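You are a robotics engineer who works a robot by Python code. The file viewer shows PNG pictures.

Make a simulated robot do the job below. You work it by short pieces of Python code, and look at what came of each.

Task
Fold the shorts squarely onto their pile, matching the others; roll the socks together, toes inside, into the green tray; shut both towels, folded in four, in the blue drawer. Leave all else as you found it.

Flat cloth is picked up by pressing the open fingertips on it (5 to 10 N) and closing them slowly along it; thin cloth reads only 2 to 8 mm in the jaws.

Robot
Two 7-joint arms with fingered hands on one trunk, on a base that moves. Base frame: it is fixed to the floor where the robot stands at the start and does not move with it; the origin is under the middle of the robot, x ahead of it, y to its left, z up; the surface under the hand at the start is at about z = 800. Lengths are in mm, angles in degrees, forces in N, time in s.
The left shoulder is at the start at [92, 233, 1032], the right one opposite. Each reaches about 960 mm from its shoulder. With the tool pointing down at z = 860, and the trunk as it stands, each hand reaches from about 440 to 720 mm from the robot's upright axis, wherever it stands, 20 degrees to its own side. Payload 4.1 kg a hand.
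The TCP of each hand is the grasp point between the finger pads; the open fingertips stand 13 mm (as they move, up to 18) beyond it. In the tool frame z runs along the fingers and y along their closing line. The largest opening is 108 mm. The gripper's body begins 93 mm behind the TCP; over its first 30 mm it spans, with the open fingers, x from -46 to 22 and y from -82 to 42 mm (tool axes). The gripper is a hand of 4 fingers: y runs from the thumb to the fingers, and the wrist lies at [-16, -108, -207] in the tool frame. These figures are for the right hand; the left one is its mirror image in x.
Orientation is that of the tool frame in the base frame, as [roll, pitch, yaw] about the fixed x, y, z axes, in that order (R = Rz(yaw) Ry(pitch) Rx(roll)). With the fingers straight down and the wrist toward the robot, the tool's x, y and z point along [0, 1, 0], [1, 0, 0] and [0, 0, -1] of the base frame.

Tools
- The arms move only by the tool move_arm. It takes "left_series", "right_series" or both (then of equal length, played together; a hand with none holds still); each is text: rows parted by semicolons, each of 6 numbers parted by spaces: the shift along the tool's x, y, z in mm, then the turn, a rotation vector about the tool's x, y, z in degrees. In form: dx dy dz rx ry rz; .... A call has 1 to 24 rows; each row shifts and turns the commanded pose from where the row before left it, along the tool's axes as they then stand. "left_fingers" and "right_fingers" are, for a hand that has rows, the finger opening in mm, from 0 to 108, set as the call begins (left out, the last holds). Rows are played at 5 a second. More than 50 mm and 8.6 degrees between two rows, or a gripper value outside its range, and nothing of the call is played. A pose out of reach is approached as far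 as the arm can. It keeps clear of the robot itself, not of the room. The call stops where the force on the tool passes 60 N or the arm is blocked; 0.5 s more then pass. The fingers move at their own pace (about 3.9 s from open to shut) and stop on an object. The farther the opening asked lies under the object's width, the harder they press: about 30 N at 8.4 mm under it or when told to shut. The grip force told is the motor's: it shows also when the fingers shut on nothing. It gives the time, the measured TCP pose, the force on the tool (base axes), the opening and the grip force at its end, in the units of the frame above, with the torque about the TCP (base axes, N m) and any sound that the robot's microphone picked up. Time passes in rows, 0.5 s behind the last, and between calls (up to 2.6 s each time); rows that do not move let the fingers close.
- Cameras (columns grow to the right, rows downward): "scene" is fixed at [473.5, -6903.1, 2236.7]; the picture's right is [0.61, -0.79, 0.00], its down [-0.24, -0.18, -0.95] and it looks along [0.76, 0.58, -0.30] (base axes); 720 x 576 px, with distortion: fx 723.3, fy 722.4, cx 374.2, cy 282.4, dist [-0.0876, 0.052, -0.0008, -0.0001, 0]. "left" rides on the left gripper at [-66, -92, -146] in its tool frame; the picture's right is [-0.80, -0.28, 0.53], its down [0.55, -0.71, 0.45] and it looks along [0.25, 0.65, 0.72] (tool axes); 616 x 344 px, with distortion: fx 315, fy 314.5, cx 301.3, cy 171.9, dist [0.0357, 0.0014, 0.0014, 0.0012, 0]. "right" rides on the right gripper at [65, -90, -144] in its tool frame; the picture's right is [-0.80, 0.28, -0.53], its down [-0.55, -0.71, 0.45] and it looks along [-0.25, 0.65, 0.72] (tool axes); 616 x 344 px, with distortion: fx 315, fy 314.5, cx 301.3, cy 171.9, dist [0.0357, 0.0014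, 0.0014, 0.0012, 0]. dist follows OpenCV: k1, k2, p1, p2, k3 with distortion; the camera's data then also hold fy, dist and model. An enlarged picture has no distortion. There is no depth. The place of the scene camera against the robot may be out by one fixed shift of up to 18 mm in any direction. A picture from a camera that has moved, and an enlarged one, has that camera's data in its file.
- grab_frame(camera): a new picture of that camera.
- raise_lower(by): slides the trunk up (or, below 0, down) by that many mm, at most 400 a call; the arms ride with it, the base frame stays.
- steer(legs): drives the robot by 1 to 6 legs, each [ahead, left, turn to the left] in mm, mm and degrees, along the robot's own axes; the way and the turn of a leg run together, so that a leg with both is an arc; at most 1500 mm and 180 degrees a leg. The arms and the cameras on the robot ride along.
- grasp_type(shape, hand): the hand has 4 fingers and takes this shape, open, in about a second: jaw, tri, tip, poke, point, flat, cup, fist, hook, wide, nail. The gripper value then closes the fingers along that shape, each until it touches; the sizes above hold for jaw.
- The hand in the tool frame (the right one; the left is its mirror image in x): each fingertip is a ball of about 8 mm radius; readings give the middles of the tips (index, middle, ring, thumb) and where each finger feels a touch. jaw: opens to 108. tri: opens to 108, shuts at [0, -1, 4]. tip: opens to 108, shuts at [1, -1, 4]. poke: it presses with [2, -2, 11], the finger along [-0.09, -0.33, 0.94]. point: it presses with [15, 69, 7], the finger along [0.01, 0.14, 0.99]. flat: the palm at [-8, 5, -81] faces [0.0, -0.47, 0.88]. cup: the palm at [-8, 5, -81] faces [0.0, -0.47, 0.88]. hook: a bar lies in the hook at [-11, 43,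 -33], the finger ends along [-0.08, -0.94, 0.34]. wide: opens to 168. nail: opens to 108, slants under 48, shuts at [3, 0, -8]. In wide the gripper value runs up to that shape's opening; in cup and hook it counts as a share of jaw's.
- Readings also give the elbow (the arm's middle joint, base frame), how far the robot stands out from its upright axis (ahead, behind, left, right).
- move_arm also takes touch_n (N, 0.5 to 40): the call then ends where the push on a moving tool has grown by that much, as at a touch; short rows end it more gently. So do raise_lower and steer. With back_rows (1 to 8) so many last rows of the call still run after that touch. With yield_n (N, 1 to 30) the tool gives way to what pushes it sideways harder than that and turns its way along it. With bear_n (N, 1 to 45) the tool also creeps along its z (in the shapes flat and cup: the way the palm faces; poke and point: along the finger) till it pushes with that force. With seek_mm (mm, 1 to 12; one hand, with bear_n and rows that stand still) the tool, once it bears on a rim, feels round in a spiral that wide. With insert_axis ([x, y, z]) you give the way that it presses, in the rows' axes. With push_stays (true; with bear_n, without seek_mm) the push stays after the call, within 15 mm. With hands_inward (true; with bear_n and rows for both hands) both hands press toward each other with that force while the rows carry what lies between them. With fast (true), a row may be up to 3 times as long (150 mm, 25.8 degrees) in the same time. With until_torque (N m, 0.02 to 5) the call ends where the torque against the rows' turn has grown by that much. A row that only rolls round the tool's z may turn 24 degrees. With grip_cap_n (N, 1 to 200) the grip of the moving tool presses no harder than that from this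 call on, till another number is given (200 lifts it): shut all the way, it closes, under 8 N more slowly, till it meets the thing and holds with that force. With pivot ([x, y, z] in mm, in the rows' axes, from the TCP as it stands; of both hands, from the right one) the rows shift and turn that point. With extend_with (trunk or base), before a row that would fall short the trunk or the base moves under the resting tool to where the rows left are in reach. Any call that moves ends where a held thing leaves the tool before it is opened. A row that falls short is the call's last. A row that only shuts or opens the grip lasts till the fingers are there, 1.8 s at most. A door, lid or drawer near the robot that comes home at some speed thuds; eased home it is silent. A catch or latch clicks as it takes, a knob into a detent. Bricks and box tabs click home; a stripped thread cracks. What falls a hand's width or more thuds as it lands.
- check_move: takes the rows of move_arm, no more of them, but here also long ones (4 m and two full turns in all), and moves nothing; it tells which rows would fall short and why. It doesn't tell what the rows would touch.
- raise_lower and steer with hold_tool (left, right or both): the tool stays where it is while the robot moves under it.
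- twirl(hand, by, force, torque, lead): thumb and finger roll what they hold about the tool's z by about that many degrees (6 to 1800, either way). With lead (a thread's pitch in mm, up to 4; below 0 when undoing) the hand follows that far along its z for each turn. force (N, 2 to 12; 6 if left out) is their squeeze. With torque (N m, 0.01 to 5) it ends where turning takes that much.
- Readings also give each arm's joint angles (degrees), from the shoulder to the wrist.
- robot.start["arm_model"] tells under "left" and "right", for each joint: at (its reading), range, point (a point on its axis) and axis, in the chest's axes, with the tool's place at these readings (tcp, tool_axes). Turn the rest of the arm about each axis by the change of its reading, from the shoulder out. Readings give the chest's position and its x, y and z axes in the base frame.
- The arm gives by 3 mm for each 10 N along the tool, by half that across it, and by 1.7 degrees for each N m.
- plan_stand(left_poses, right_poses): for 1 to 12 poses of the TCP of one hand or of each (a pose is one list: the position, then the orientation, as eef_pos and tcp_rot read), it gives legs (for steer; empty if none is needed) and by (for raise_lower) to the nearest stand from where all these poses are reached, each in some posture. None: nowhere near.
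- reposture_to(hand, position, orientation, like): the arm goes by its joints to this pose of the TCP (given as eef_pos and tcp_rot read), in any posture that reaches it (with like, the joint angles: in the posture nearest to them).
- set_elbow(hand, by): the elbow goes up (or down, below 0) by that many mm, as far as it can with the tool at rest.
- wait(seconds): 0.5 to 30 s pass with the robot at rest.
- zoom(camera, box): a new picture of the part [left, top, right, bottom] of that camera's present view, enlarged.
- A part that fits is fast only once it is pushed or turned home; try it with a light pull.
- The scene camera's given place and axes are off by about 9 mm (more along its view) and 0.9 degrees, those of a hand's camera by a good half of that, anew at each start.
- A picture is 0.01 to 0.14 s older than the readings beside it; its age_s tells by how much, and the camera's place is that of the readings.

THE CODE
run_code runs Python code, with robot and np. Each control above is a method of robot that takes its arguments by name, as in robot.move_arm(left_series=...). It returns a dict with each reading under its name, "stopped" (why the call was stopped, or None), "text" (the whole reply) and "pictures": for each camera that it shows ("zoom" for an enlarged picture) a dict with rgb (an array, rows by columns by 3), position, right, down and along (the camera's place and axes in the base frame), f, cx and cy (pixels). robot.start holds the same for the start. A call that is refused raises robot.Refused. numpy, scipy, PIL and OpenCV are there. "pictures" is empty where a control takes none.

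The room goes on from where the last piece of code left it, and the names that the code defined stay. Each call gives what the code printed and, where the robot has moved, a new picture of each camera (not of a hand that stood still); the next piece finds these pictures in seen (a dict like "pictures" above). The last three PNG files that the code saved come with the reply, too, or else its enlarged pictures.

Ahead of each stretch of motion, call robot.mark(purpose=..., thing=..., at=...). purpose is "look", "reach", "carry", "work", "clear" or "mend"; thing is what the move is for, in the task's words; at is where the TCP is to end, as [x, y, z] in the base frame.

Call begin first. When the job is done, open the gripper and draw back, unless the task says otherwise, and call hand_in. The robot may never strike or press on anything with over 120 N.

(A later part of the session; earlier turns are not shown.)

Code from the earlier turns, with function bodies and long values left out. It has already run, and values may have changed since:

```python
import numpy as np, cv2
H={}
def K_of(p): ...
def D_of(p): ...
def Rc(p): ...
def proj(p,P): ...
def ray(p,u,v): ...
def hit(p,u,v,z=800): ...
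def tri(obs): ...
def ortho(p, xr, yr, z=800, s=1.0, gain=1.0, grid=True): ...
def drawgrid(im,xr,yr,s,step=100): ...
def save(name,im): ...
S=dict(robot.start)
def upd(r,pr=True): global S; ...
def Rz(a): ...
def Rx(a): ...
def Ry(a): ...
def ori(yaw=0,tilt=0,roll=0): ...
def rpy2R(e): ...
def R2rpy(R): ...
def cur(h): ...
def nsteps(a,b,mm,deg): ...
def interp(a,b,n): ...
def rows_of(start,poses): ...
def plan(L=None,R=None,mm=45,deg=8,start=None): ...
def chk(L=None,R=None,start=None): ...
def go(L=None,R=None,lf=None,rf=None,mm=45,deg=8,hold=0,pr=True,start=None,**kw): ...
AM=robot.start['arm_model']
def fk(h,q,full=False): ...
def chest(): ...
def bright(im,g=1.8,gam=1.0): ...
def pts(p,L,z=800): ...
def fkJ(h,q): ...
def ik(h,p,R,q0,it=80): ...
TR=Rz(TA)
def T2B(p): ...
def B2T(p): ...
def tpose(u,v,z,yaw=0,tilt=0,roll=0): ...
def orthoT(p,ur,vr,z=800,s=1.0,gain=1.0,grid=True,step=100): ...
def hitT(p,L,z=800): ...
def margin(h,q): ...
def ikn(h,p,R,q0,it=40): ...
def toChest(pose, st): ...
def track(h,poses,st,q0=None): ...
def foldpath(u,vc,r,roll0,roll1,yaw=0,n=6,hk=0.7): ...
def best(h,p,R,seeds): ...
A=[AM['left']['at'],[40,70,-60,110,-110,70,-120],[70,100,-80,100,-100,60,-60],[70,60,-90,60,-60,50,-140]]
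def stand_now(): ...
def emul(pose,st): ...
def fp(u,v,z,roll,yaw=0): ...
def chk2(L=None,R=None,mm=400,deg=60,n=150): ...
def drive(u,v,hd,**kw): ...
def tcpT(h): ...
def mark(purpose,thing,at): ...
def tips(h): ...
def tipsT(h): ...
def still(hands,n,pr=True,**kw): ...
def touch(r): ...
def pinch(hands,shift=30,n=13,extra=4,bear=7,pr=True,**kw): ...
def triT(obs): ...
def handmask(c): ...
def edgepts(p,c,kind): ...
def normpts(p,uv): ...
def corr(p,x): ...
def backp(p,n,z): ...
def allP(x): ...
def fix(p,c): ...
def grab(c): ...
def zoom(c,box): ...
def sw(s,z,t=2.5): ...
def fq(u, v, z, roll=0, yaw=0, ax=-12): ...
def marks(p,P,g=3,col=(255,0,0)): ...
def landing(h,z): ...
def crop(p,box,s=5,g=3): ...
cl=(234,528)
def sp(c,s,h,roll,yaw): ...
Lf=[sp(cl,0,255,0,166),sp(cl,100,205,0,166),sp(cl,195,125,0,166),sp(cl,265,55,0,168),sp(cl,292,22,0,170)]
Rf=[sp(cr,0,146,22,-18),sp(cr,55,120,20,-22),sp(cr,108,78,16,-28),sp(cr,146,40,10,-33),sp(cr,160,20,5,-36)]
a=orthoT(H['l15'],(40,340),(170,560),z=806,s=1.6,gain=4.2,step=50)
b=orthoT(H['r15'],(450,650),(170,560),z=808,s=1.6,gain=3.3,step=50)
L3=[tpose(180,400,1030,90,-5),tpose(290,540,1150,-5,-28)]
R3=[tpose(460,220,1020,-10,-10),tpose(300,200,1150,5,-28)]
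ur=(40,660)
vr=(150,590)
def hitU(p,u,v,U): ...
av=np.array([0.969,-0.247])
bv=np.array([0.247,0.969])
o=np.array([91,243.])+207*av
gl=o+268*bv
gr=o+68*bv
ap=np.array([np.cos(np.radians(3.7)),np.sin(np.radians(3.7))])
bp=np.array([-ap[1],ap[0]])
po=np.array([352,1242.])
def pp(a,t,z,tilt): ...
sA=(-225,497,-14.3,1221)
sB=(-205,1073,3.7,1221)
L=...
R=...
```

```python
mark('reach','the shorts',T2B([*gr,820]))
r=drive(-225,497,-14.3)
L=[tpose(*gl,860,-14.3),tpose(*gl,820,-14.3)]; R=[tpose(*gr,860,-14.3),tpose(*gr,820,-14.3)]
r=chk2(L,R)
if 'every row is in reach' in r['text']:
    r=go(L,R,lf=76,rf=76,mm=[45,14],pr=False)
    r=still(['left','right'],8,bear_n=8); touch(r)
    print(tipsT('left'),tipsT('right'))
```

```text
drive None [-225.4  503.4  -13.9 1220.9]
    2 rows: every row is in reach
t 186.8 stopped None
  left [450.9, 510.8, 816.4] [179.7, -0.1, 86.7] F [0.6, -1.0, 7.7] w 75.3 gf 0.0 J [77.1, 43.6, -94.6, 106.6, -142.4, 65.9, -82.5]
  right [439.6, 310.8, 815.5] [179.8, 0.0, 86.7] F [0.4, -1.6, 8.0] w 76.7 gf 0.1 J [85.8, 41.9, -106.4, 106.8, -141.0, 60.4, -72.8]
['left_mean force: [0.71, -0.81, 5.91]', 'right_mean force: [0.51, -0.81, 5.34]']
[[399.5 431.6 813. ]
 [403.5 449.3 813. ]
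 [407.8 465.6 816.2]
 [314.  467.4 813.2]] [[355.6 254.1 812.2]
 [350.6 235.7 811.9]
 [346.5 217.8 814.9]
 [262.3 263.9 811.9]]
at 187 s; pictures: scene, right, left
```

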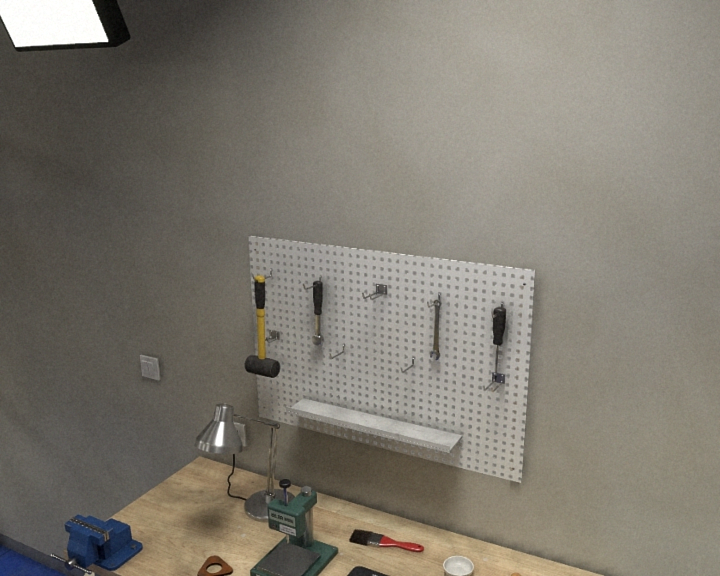

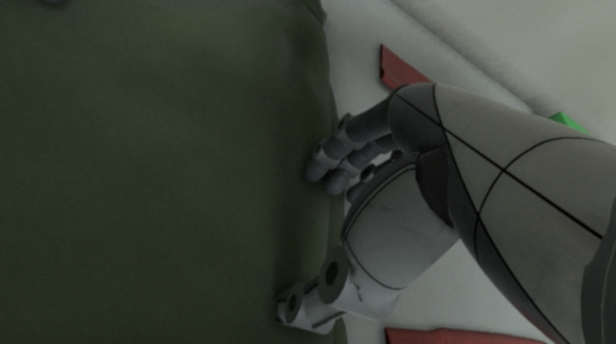

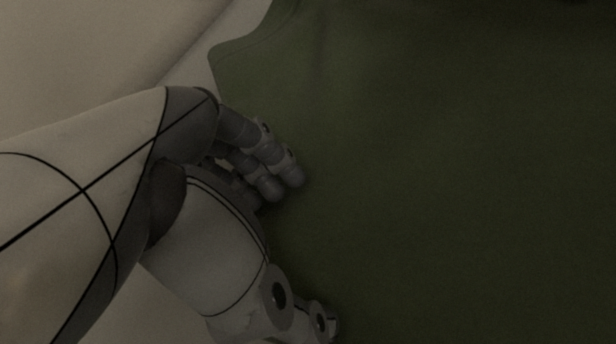

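```python
mark('work','the shorts',T2B([*gr,880]))
r=pinch(['left','right'],shift=0,n=13,extra=4,bear=8)
print(tipsT('left'),tipsT('right'))
r=go([tpose(*gl,890,-14.3)],[tpose(*gr,890,-14.3)],mm=12)
zl=zoom('left',[180,100,616,344]); zr=zoom('right',[0,100,436,344])
save('a.png',np.vstack([bright(zl['rgb'],3.6),bright(zr['rgb'],3)]))
```

```text
t 194.8 stopped None
  left [450.6, 511.0, 818.2] [-179.8, 0.0, 86.7] F [-1.0, -0.9, 8.3] w 0.0 gf 29.9 J [77.3, 43.7, -94.5, 106.4, -141.6, 65.6, -83.0]
  right [439.9, 311.2, 817.2] [179.8, 0.0, 86.8] F [1.9, 0.1, 8.2] w 0.0 gf 29.3 J [86.0, 42.0, -106.3, 106.8, -140.7, 60.3, -73.1]
[[357.2 442.  814.8]
 [361.9 463.5 813.8]
 [365.4 477.8 817.2]
 [341.  454.9 815.5]] [[314.6 264.7 812.3]
 [310.4 245.2 811. ]
 [301.7 229.8 817. ]
 [294.1 261.  813.2]]
t 196.9 stopped None
  left [450.6, 511.7, 886.3] [180.0, 0.0, 86.7] F [-0.6, -1.2, -0.9] w 0.0 gf 30.1 J [83.3, 47.9, -92.0, 111.5, -134.5, 68.4, -85.2]
  right [439.7, 311.8, 887.8] [179.9, 0.0, 86.8] F [1.2, 1.0, -0.2] w 0.0 gf 29.6 J [93.0, 46.6, -104.3, 111.8, -132.7, 61.8, -76.7]
at 197 s; pictures: scene, right, left, a.png
```

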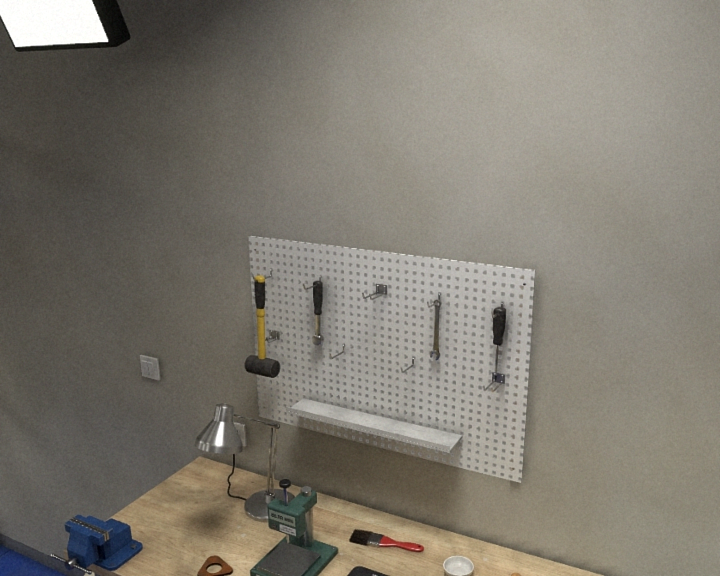

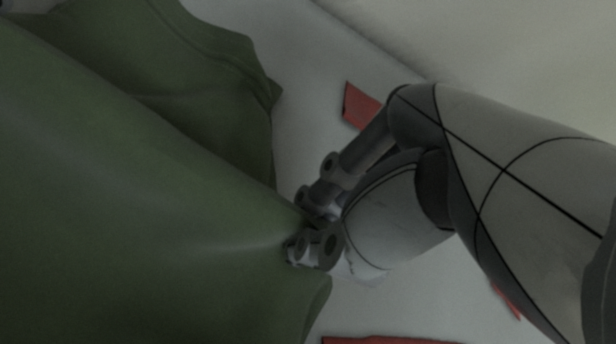

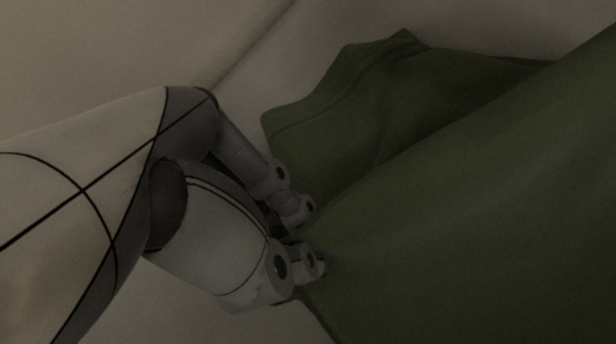

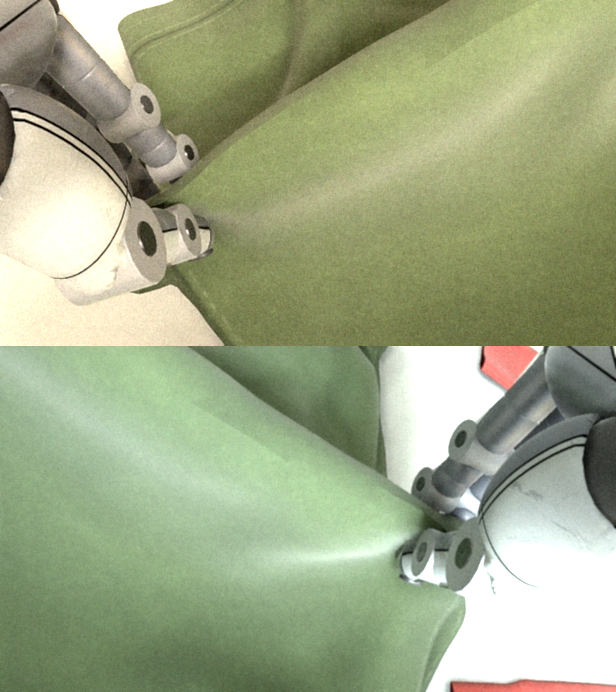

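```python
mark('carry','the shorts',T2B([*gr,1120]))
r=go([tpose(*gl,1120,-14.3)],[tpose(*gr,1120,-14.3)],mm=20)
```

```text
t 200.5 stopped None
  left [449.8, 511.4, 1120.2] [180.0, 0.0, 86.7] F [1.0, 0.2, -2.7] w 0.0 gf 29.8 J [102.9, 58.9, -81.8, 112.0, -106.1, 75.7, -101.2]
  right [440.8, 311.5, 1120.0] [-179.5, 0.0, 86.8] F [1.0, 0.2, 0.0] w 0.0 gf 29.7 J [114.3, 59.7, -97.7, 111.6, -101.1, 65.4, -99.3]
at 201 s; pictures: scene, right, left
```

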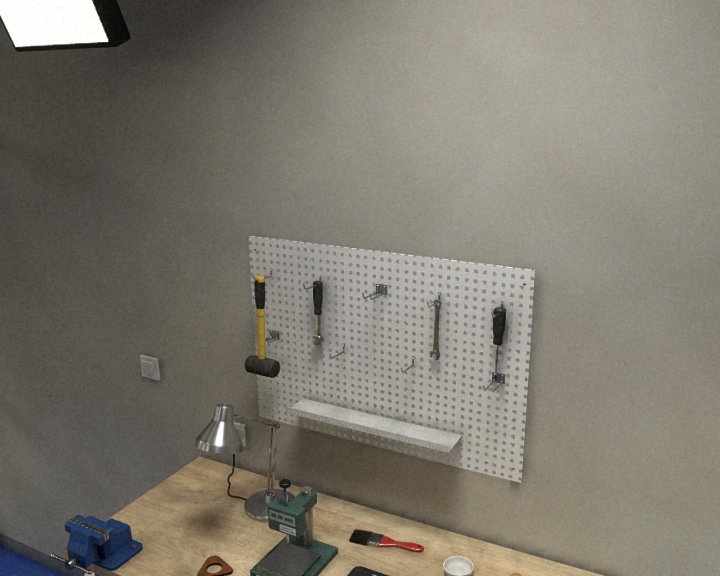

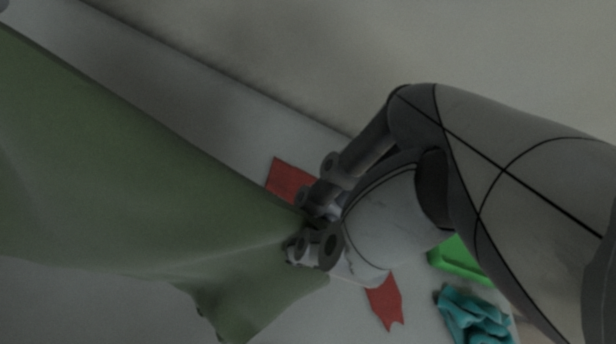

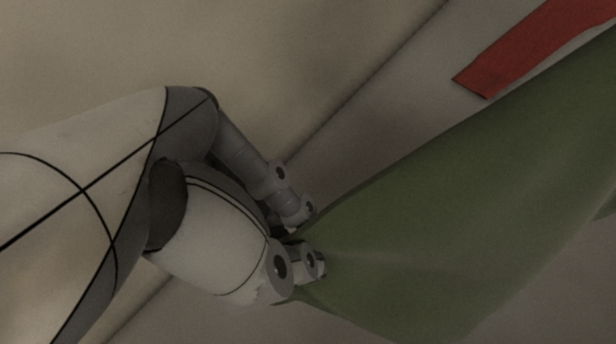

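```python
mark('carry','the shorts',T2B([330,1080,1120]))
r=drive(-245,1050,3.7)
print(tcpT('left'),tcpT('right'))
H['l17']=grab('left'); H['r17']=grab('right')
ur=(300,700); vr=(880,1320)
save('a.png',np.hstack([orthoT(H['l17'],ur,vr,z=825,s=1.3,gain=3,step=50),orthoT(H['r17'],ur,vr,z=825,s=1.3,gain=2.4,step=50)]))
```

```text
drive None [-246.5 1049.3    3.9 1221. ]
[ 322.9 1185.1 1120.4] [ 338.   986.3 1119.9]
at 207 s; pictures: scene, right, left, a.png
```

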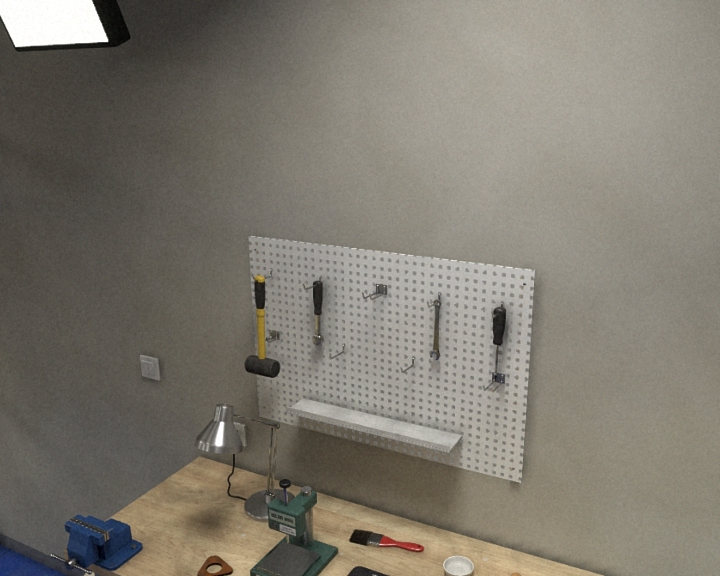

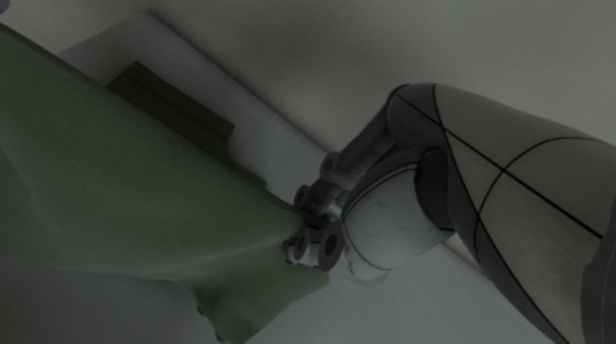

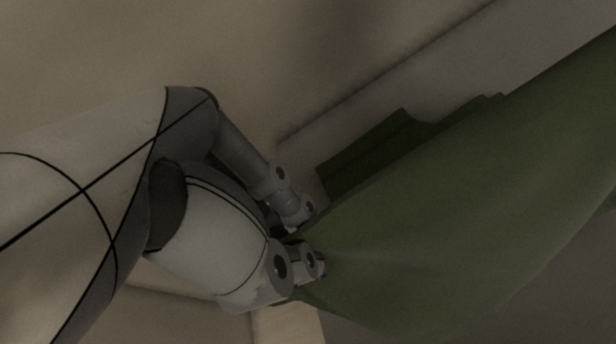

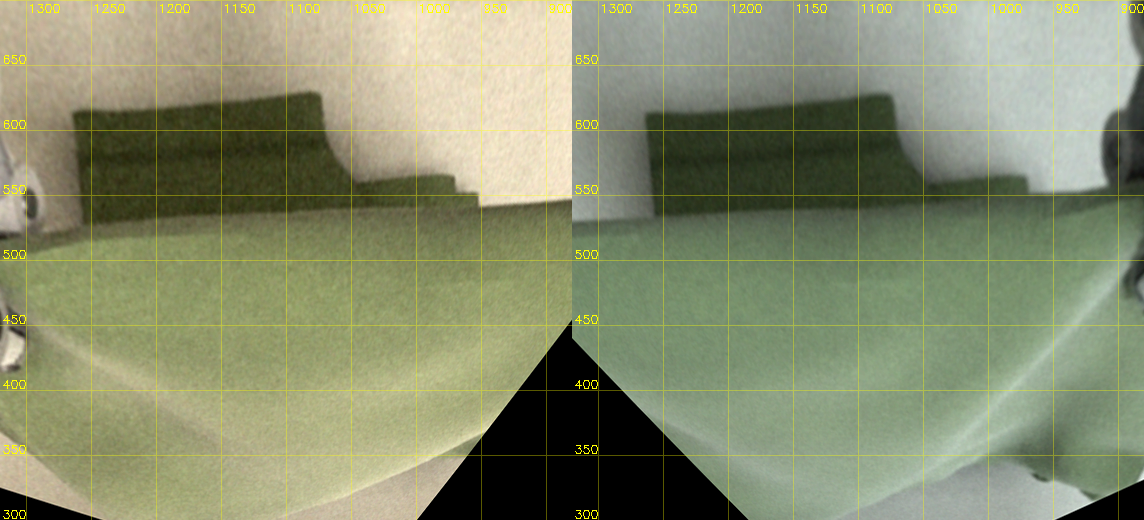

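```python
HP=4.2; ap=np.array([np.cos(np.radians(HP)),np.sin(np.radians(HP))]); bp=np.array([-ap[1],ap[0]]); po=np.array([352,1243.])
def pp(a,t,z,tilt): q=po+a*ap-t*bp; return tpose(q[0],q[1],z,HP,tilt)
path=[(285,1112,15),(268,1068,15),(225,1022,18),(170,985,24),(100,915,36),(45,860,47)]
L=[pp(a,35,z,t) for a,z,t in path]; R=[pp(a,235,z,t) for a,z,t in path]
r=chk2(L+[pp(22,35,846,50)],R+[pp(22,235,846,50)],n=300)
if 'every row is in reach' in r['text']:
    mark('carry','the shorts',L[-1][0])
    r=go(L[:1],R[:1],mm=22,pr=False)
    r=upd(robot.wait(seconds=1.0),False)
    r=go(L[1:],R[1:],mm=15,deg=4)
```

```text
7 rows: left hand would fall short: row 7 (row 7: joint 3, 5 at its end (1 is at the shoulder); short by 18.0 mm and 2.0 degrees; another posture of the arm reaches the last pose; with extend_with the robot looks for a place from which the rows are in reach)
at 207 s; pictures: scene
```

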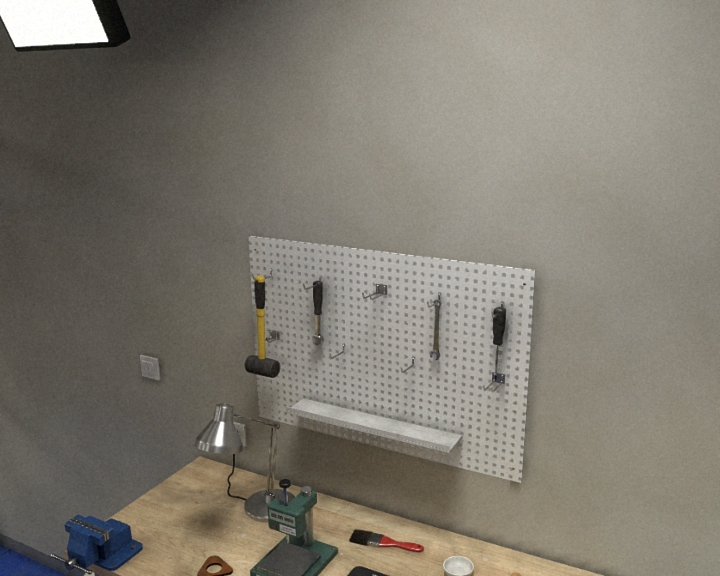

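```python
for tl in(44,38,32):
    path=[(285,1112,15),(268,1068,15),(225,1022,18),(170,985,22),(100,915,tl*0.75),(45,862,tl-2)]
    L=[pp(a,35,z,t) for a,z,t in path]; R=[pp(a,235,z,t) for a,z,t in path]
    r=chk2(L+[pp(18,35,846,tl),pp(-15,35,890,tl-8)],R+[pp(18,235,846,tl),pp(-15,235,890,tl-8)],n=200)
    if 'every row is in reach' in r['text']:
        mark('carry','the shorts',L[-1][0])
        r=go(L[:1],R[:1],mm=22,pr=False)
        r=go(L[1:],R[1:],mm=15,deg=4); print(tl); break
```

```text
8 rows: every row is in reach
t 214.8 stopped None
  left [467.0, 1298.2, 985.0] [158.0, 0.0, 105.0] F [2.3, 0.2, -1.1] w 0.0 gf 29.8 J [85.8, 47.3, -86.1, 90.5, -146.7, 57.1, -94.0]
  right [519.7, 1106.0, 985.2] [158.1, 0.0, 104.9] F [1.1, 0.4, 0.1] w 0.0 gf 29.9 J [97.2, 40.9, -101.7, 87.6, -142.6, 53.5, -82.0]
t 218.2 stopped None
  left [346.5, 1265.1, 861.3] [138.0, 0.0, 105.0] F [2.5, -0.8, 0.8] w 0.0 gf 29.8 J [102.4, 9.2, -146.0, 106.9, -163.9, 90.2, -12.5]
  right [399.4, 1073.7, 862.2] [137.6, 0.0, 105.1] F [2.0, 2.4, 1.9] w 0.0 gf 30.2 J [101.3, 10.0, -140.3, 105.0, -164.0, 90.7, -18.6]
44
at 218 s; pictures: scene, right, left
```

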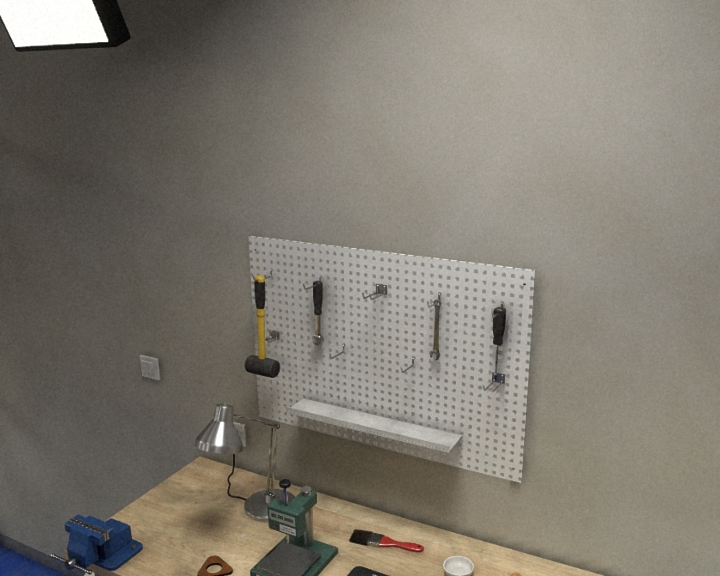

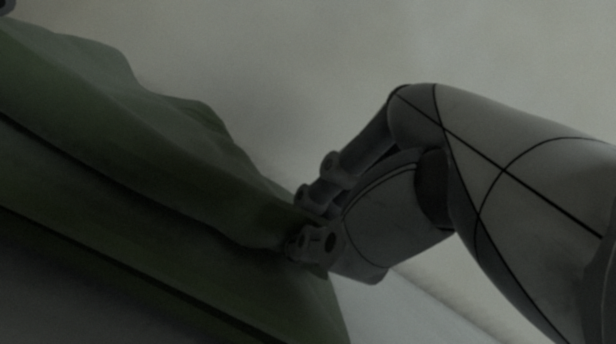

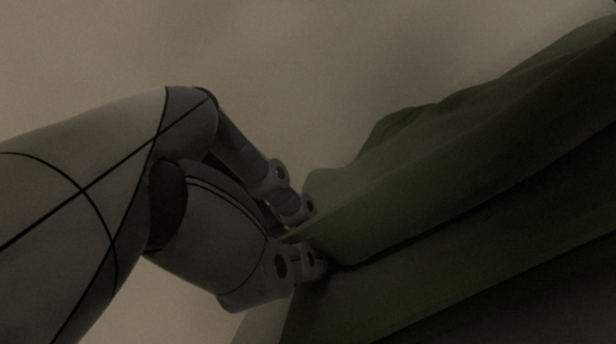

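```python
pl=grab('left'); pr_=grab('right')
def PF(P): P=np.atleast_2d(P)[:,:2]-po; return np.c_[P@ap,-P@bp].round()
print('pile edge',PF(hitT(pl,[(390,340),(610,232)],825)),PF(hitT(pr_,[(2,208),(270,340)],825)))
print('contact',PF(hitT(pl,[(350,267),(450,222),(550,170),(610,120)],826)),PF(hitT(pr_,[(2,113),(100,180),(200,225),(270,252)],826)))
print('sides',PF(hitT(pl,[(281,340),(293,295)],825)),PF(hitT(pr_,[(350,340),(330,280)],825)))
save('a.png',np.vstack([bright(pl['rgb'],4),bright(pr_['rgb'],3.4)]))
print(tipsT('left'),tipsT('right'))
```

```text
pile edge [[-16.  63.]
 [-14. 143.]] [[-17. 119.]
 [-18. 226.]]
contact [[ 52.  46.]
 [ 40. 108.]
 [ 38. 157.]
 [ 54. 194.]] [[ 48.  71.]
 [ 34. 127.]
 [ 45. 180.]
 [ 63. 231.]]
sides [[20.  1.]
 [60.  0.]] [[ 13. 282.]
 [ 78. 288.]]
[[ 403.5 1202.6  860.2]
 [ 404.7 1224.4  859.9]
 [ 399.1 1239.1  861.5]
 [ 389.4 1210.4  847.8]] [[ 420.1 1024.3  861. ]
 [ 424.4 1004.8  862. ]
 [ 416.5  985.2  862.1]
 [ 408.  1012.8  851. ]]
at 218 s; pictures: a.png
```

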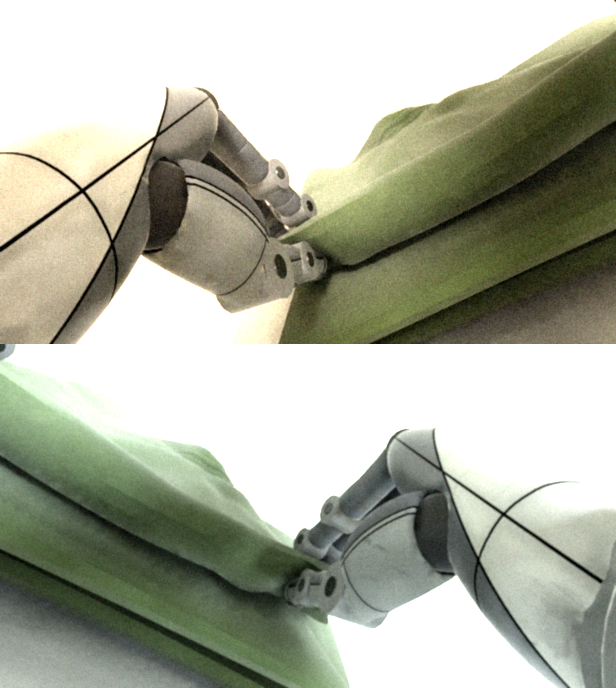

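```python
p1=[(20,852,43)]; p2=[(8,855,42),(-35,862,38)]; p3=[(-50,960,20)]
mk=lambda P,t:[pp(a,t,z,tl) for a,z,tl in P]
r=chk2(mk(p1+p2+p3,35),mk(p1+p2+p3,235),n=250)
if 'every row is in reach' in r['text']:
    mark('carry','the shorts',mk(p1,35)[0][0])
    r=go(mk(p1,35),mk(p1,235),mm=7)
    mark('clear','the shorts',mk(p3,35)[0][0])
    r=go(mk(p2+p3,35),mk(p2+p3,235),lf=32,rf=32,mm=[2.5,9,25])
```

```text
4 rows: every row is in reach
t 219.6 stopped None
  left [323.4, 1258.9, 854.0] [136.6, 0.0, 105.5] F [3.2, -0.6, 5.7] w 0.0 gf 29.9 J [100.4, 7.7, -145.7, 108.8, -163.4, 96.0, -11.5]
  right [375.4, 1065.9, 853.0] [137.0, -0.3, 105.0] F [3.8, 2.6, 4.5] w 0.0 gf 29.7 J [99.5, 8.7, -140.3, 107.4, -164.1, 95.7, -17.3]
t 223.9 stopped None
  left [256.3, 1240.3, 958.8] [160.1, 0.1, 105.2] F [2.1, 1.4, -1.7] w 33.0 gf 0.1 J [121.3, 27.7, -133.6, 129.2, -149.7, 69.9, -26.6]
  right [307.2, 1048.7, 958.4] [160.2, 0.2, 105.3] F [2.7, 0.4, 0.4] w 30.8 gf 0.1 J [121.3, 24.9, -130.2, 126.6, -145.9, 70.1, -28.6]
at 224 s; pictures: scene, right, left
```

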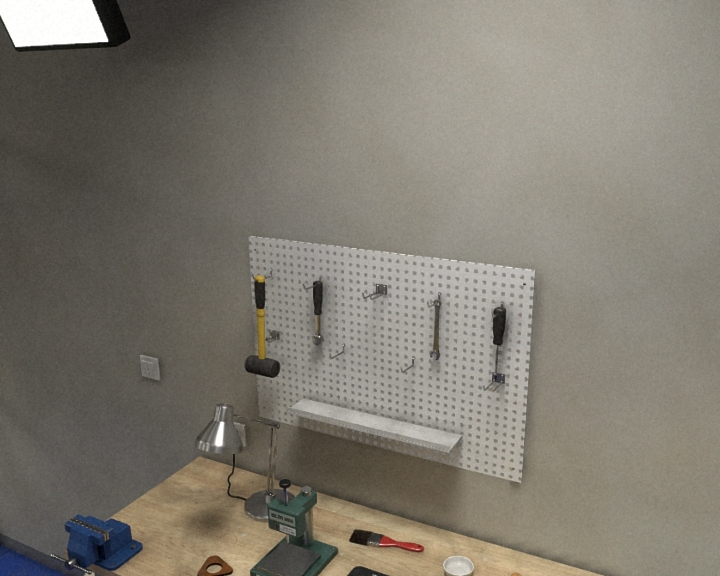

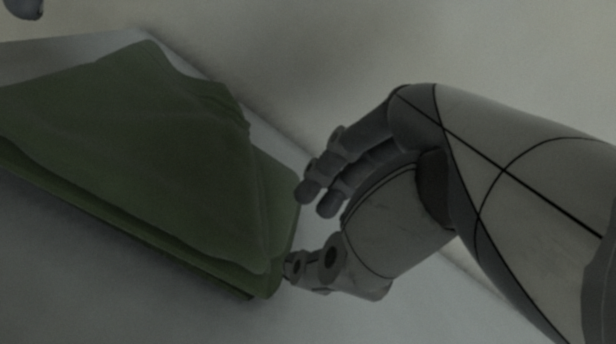

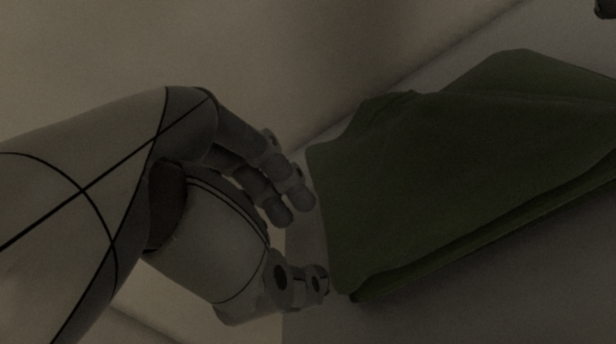

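```python
L=[tpose(420,1290,1130,0,-22)]; R=[tpose(430,920,1130,8,-22)]
r=chk2(L,R)
mark('look','the shorts on their pile',L[0][0])
r=go(L,R,pr=False)
H['l18']=grab('left'); H['r18']=grab('right')
ur=(310,690); vr=(900,1310)
def outline(im,P,ur,vr,s,col=(255,0,0)):
    q=np.array([[(vr[1]-p[1])*s,(ur[1]-p[0])*s] for p in P]).round().astype(np.int32); cv2.polylines(im,[q],True,col,1); return im
PO=[(352,1243),(613,1263),(628,1073),(585,1066),(560,1045),(565,968),(369,965)]
save('a.png',np.hstack([outline(orthoT(H[k],ur,vr,z=835,s=1.45,gain=g,step=50),PO,ur,vr,1.45) for k,g in(('l18',3.8),('r18',3.2))]))
```

```text
1 rows: every row is in reach
at 226 s; pictures: scene, right, left, a.png
```

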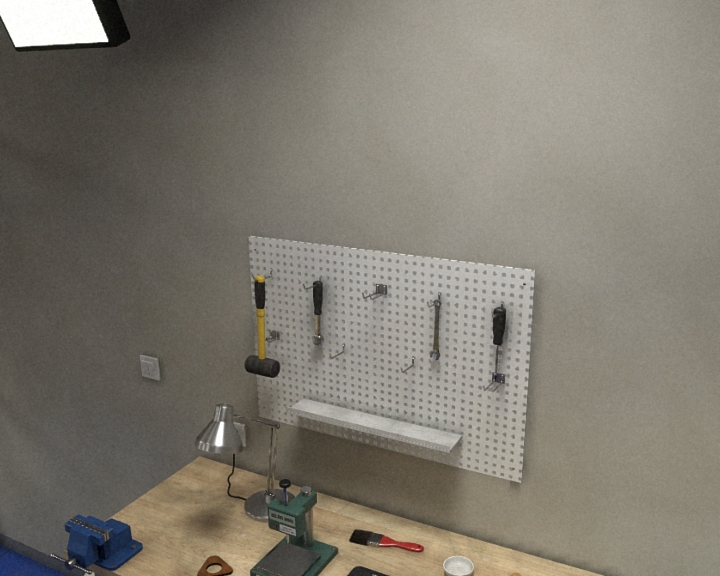

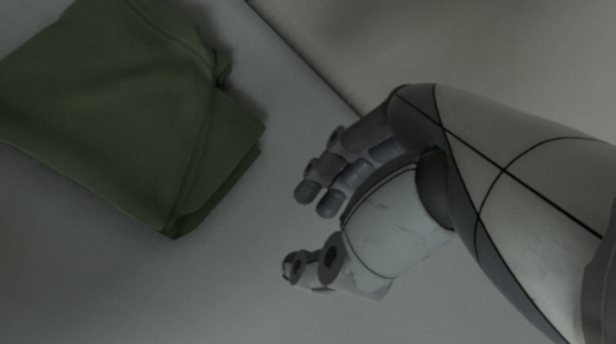

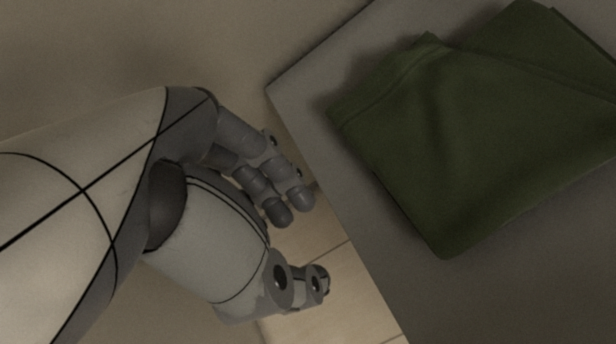

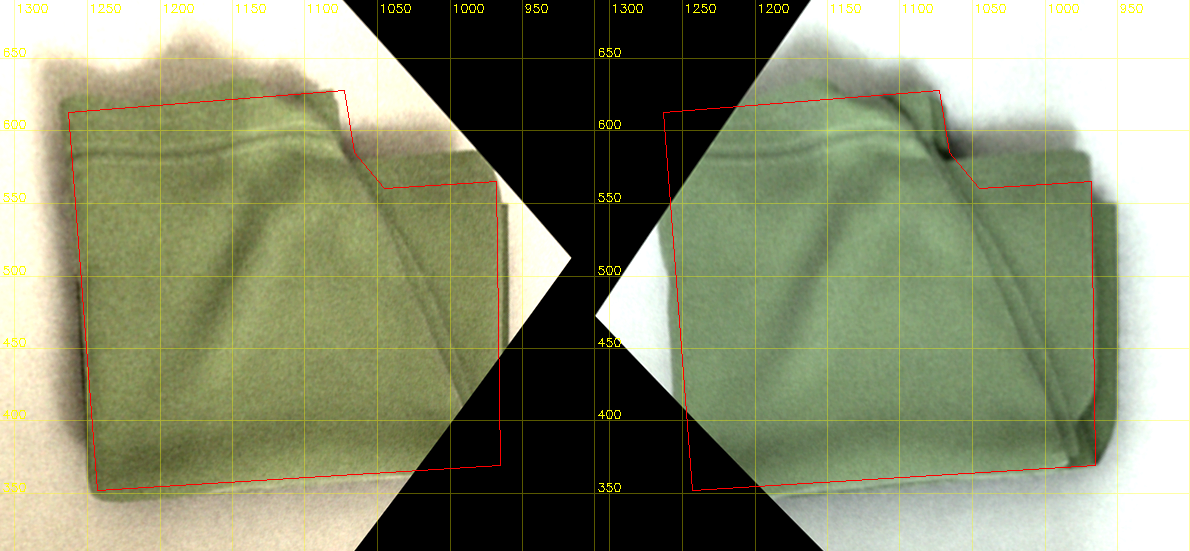

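```python
z1=zoom('right',[140,0,290,130]); z2=zoom('left',[340,0,560,130])
save('a.png',np.vstack([bright(z1['rgb'],3.6),bright(z2['rgb'],4.2)]))
```

```text
at 226 s; pictures: a.png
```

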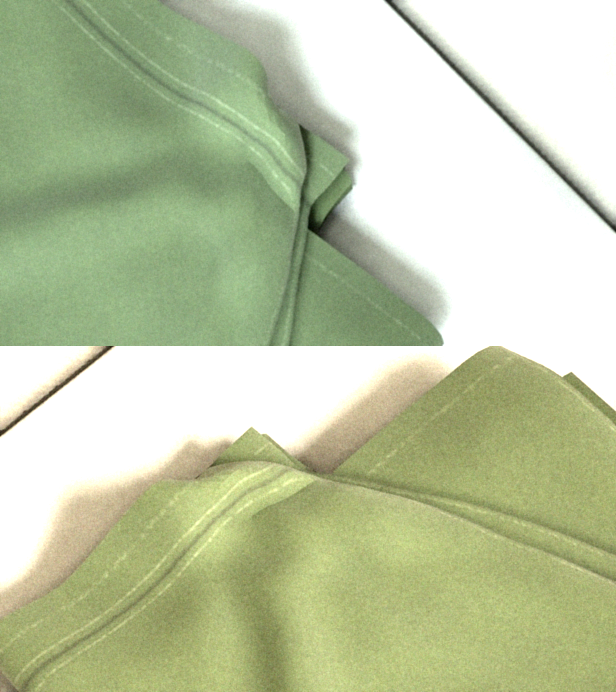

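```python
a=orthoT(H['r2'],(30,640),(-230,230),z=802,s=1.2,gain=1.8,step=50); b=orthoT(H['r3'],(30,640),(-230,230),z=802,s=1.2,gain=1.6,step=50)
save('a.png',np.hstack([a,b]))
for z in(0,500,800): print(z,hitT(H['r1'],[(425,265),(432,343)],z).tolist(),hitT(H['r3'],[(490,342),(515,308)],z).tolist())
def tiltrange(h,x,y,cz,yaw):
    p=np.array([x,y,830.-cz]); b=best(h,p,ori(yaw),A)
    if b[1] is None: return None
    out=[]
    for sg in(-1,1):
        q=b[1]; t=0
        while abs(t)<80:
            q2,e,_=ikn(h,p,ori(yaw,t+sg*10),q,40)
            if e>3 or margin(h,q2)<3: break
            q=q2; t+=sg*10
        out.append(t)
    return tuple(out)
A=[AM['left']['at'],[40,70,-60,110,-110,70,-120],[70,100,-80,100,-100,60,-60],[70,60,-90,60,-60,50,-140]]
for cz in(1100,1220):
  for x,y in((500,100),(650,100),(650,300),(500,350)):
    print(cz,x,y,[(yw,tiltrange('left',x,y,cz,yw)) for yw in(0,25,50,75,100)])
```

```text
0 [[980.3, -2052.6, 0.0], [525.1, -2033.2, 0.0]] [[399.4, -2053.6, 0.0], [649.6, -2065.1, 0.0]]
500 [[672.1, -1434.3, 500.0], [384.0, -1421.9, 500.0]] [[307.6, -1421.4, 500.0], [471.7, -1429.0, 500.0]]
800 [[487.1, -1063.2, 800.0], [299.4, -1055.2, 800.0]] [[252.4, -1042.1, 800.0], [365.0, -1047.2, 800.0]]
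1100 500 100 [(0, (-80, 40)), (25, (-80, 60)), (50, (-80, 60)), (75, (-80, 50)), (100, (-80, 40))]
1100 650 100 [(0, (-60, 40)), (25, (-70, 60)), (50, (-80, 60)), (75, (-80, 40)), (100, (-80, 20))]
1100 650 300 [(0, (-50, 30)), (25, (-60, 50)), (50, (-80, 60)), (75, (-80, 50)), (100, (-80, 40))]
1100 500 350 [(0, (-80, 60)), (25, (-80, 20)), (50, (-80, 40)), (75, (-80, 50)), (100, (-80, 50))]
1220 500 100 [(0, (-80, 30)), (25, (-80, 50)), (50, (-80, 50)), (75, (-80, 40)), (100, (-80, 30))]
1220 650 100 [(0, (-50, 20)), (25, (-60, 60)), (50, (-80, 50)), (75, (-80, 40)), (100, (-80, 20))]
1220 650 300 [(0, (-40, 20)), (25, (-60, 40)), (50, (-60, 60)), (75, (-80, 50)), (100, (-80, 40))]
1220 500 350 [(0, (-70, 40)), (25, (-80, 10)), (50, (-80, 40)), (75, (-80, 50)), (100, (-80, 50))]
at 226 s; pictures: a.png
```

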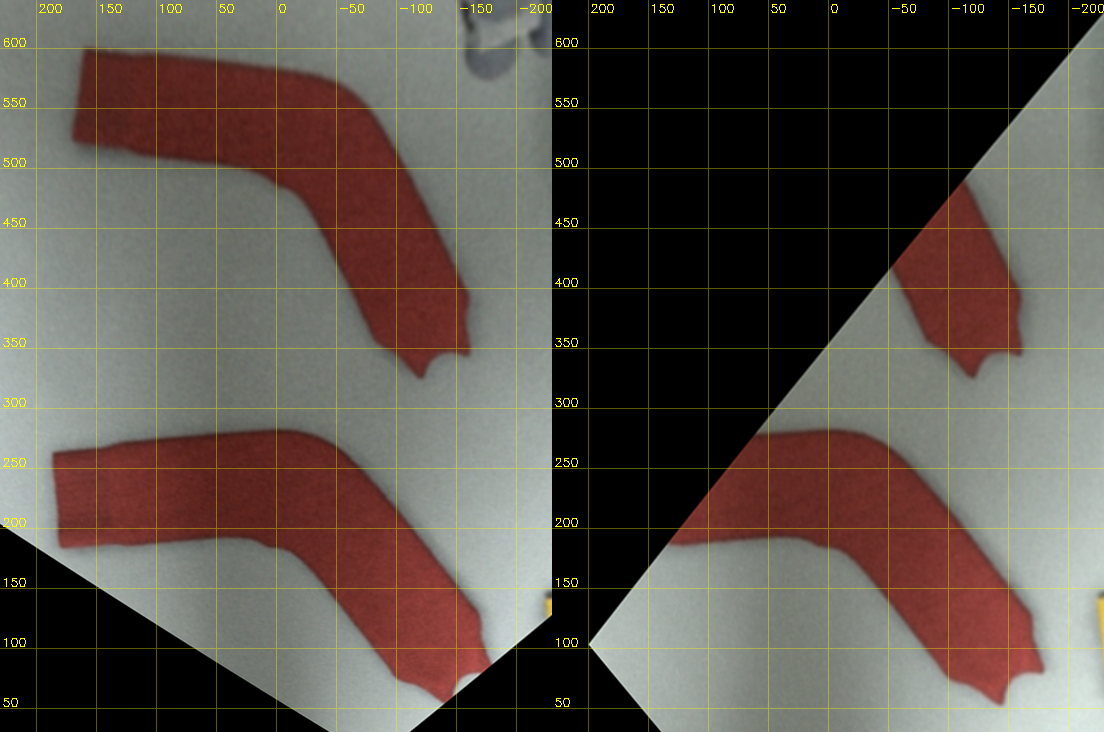

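```python
f1=np.array([np.cos(np.radians(26.5)),np.sin(np.radians(26.5))]); g1=np.array([344,-138.])+57*f1
mark('reach','the socks',T2B([*g1,860]))
r=drive(-330,-200,0)
L=[tpose(*g1,865,26.5)]; R=[tpose(140,-480,1100,25,-15)]
r=chk2(L,R)
if 'every row is in reach' in r['text']:
    r=go(L,R,lf=54)
zl=zoom('left',[200,100,560,344]); save('a.png',marks(zl,landing('left',803),2.6,(0,255,255)))
```

```text
drive None [-3.2370e+02 -1.9450e+02  8.0000e-01  1.2211e+03]
    1 rows: every row is in reach
t 235.2 stopped None
  left [595.2, -37.5, 866.3] [179.9, 0.0, 127.6] F [0.9, 0.3, -1.6] w 51.8 gf 0.1 J [102.4, 23.1, -125.1, 71.6, -102.0, 50.5, -72.2]
  right [414.0, -447.1, 1100.6] [-164.9, 0.1, 125.9] F [0.3, -1.1, 0.7] w 30.8 gf 0.1 J [122.1, 93.9, -119.5, 121.4, -77.9, 55.5, -160.2]
at 235 s; pictures: scene, right, left, a.png
```

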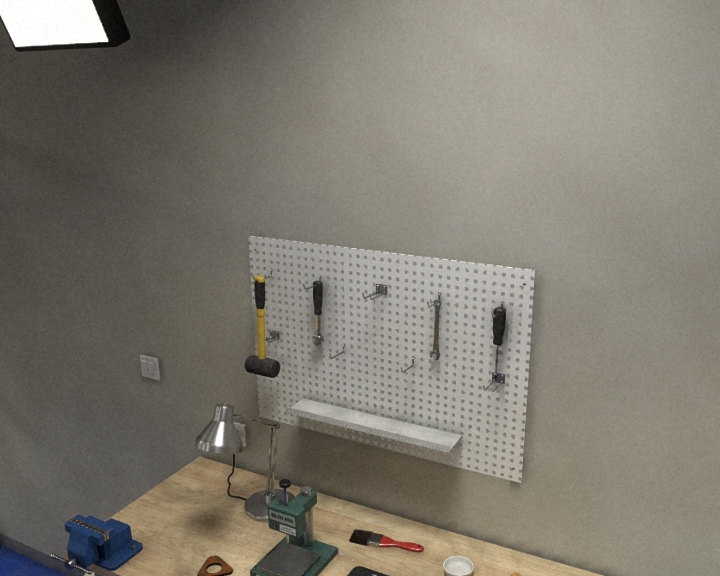

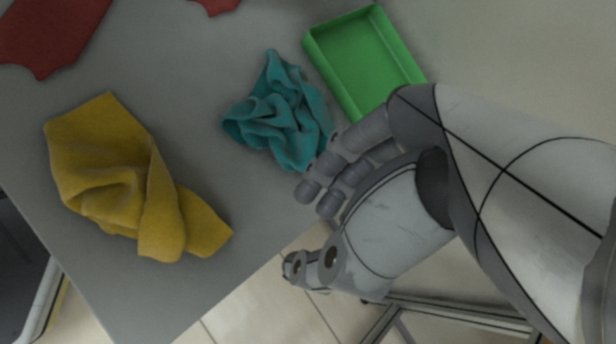

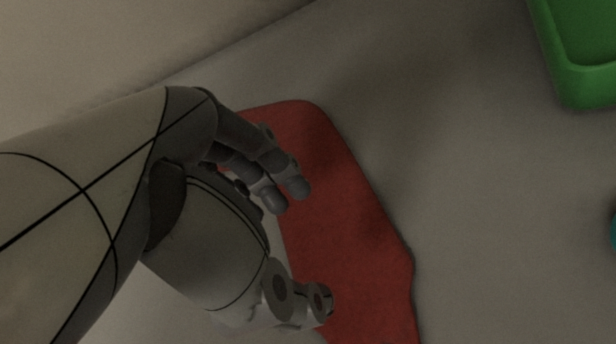

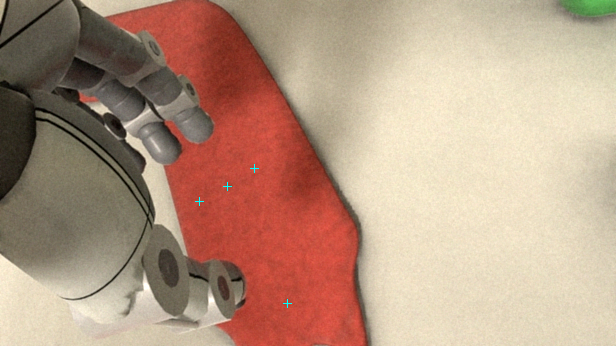

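```python
H['r19']=grab('right')
mark('reach','the socks',T2B([*g1,815]))
r=go([tpose(*g1,816,26.5)],mm=14,pr=False)
r=still(['left'],7,pr=False,bear_n=7); print(tipsT('left'),S['left_contact_force'])
r=pinch(['left'],shift=0,n=10,extra=3)
mark('carry','the socks',T2B([440,-40,1000]))
r=go([tpose(400,-110,880,26.5)],mm=14)
```

```text
[[ 429.3 -104.1  810.4]
 [ 422.7  -87.5  810.5]
 [ 414.1  -70.   813.5]
 [ 363.3 -123.8  811.2]] [0.6, 0.0, 7.4]
t 244.2 stopped None
  left [595.3, -34.1, 814.3] [179.9, 0.0, 127.7] F [-0.6, 1.3, 6.6] w 0.0 gf 30.3 J [97.1, 20.0, -126.0, 66.9, -105.0, 48.6, -70.5]
  right [413.7, -447.2, 1100.7] [-164.9, 0.1, 125.9] F [-0.5, -1.3, 0.4] w 30.8 gf 0.1 J [122.0, 93.8, -119.5, 121.3, -77.8, 55.5, -160.3]
t 245.7 stopped None
  left [599.7, -31.7, 876.3] [180.0, -0.1, 127.1] F [0.5, -1.4, -2.8] w 0.0 gf 29.8 J [102.6, 24.5, -124.1, 71.5, -101.6, 50.7, -74.6]
  right [414.0, -447.2, 1100.6] [-164.8, 0.1, 125.9] F [0.6, -1.1, 1.7] w 30.8 gf 0.1 J [122.1, 93.9, -119.5, 121.4, -77.9, 55.5, -160.3]
at 246 s; pictures: scene, left
```

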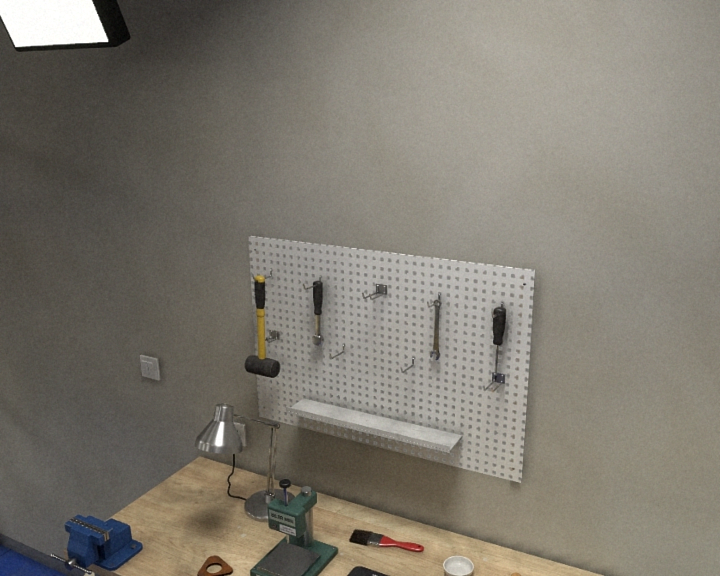

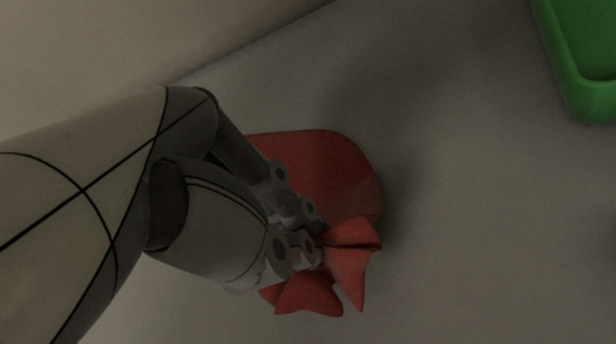

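```python
REL={}
for c,k in(('left',grab('left')),('right',grab('right'))):
    p,R=cur(c); REL[c]=(R.T@(np.array(k['position'])-p),Rc(k)@R,k)
def camat(c,pose):
    t,M,k=REL[c]; q=dict(k); q['position']=pose[0]+pose[1]@t; q['right'],q['down'],q['along']=M@pose[1].T; return q
HM={c:handmask(c) for c in('left','right')}
def vis(c,pose,PT):
    uv=proj(camat(c,pose),[T2B(p) for p in PT]); o=[]
    for u,v in uv:
        ok=0<=u<616 and 0<=v<344 and not HM[c][int(v),int(u)]
        o.append((int(u),int(v),'' if ok else 'X'))
    return o
PT=[(75,-153,803),(235,-27,803),(223,183,803),(223,183,1100),(330,130,803)]
for pose in[(40,-470,1150,30,0),(60,-450,1100,38,5),(80,-440,1100,40,15)]:
    print(pose,vis('right',tpose(*pose),PT),end=''); r=chk2(None,[tpose(*pose)],n=90)
```

```text
(40, -470, 1150, 30, 0) [(90, 117, ''), (149, 47, ''), (88, -36, 'X'), (91, -260, 'X'), (155, -11, 'X')]    1 rows: every row is in reach
(60, -450, 1100, 38, 5) [(103, 125, ''), (174, 66, ''), (127, -12, 'X'), (163, -207, 'X'), (187, 15, '')]    1 rows: every row is in reach
(80, -440, 1100, 40, 15) [(67, 165, ''), (150, 109, ''), (106, 36, ''), (152, -124, 'X'), (165, 63, '')]    1 rows: every row is in reach
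at 246 s; pictures: scene
```

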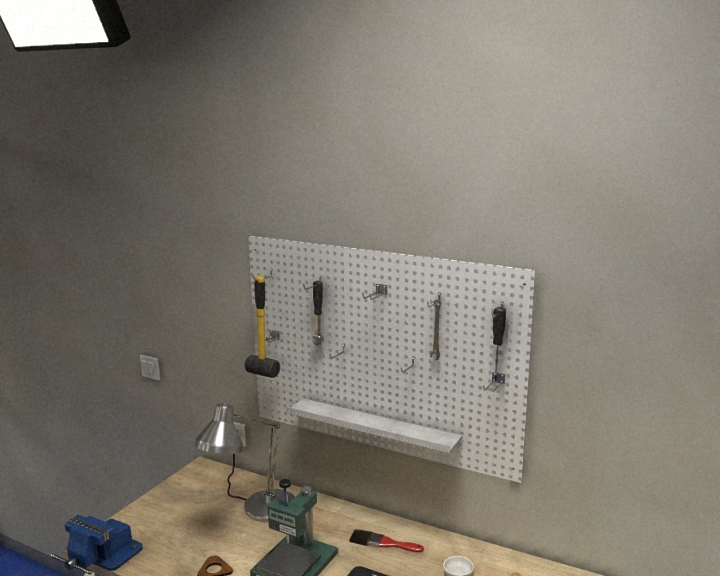

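```python
L=[tpose(450,-20,1030,40),tpose(440,60,1150,55),tpose(235,180,1150,72)]; R=[tpose(90,-440,1070,40,22)]
r=chk2(L,R)
mark('carry','the socks',L[-1][0])
r=go(L,R,mm=30)
z=zoom('right',[0,0,330,200]); save('a.png',bright(z['rgb'],2))
```

```text
3 rows: every row is in reach
t 251.2 stopped None
  left [381.0, 222.8, 1149.9] [-179.9, 0.2, 173.0] F [0.6, -1.5, -0.9] w 0.0 gf 29.4 J [128.6, 74.4, -124.0, 104.6, -92.0, 88.1, -65.0]
  right [358.1, -413.7, 1069.8] [157.9, -0.1, 141.1] F [2.4, -0.2, 1.2] w 30.8 gf 0.2 J [95.6, 115.1, -110.7, 140.9, -95.1, 10.2, -173.6]
at 252 s; pictures: scene, right, left, a.png
```

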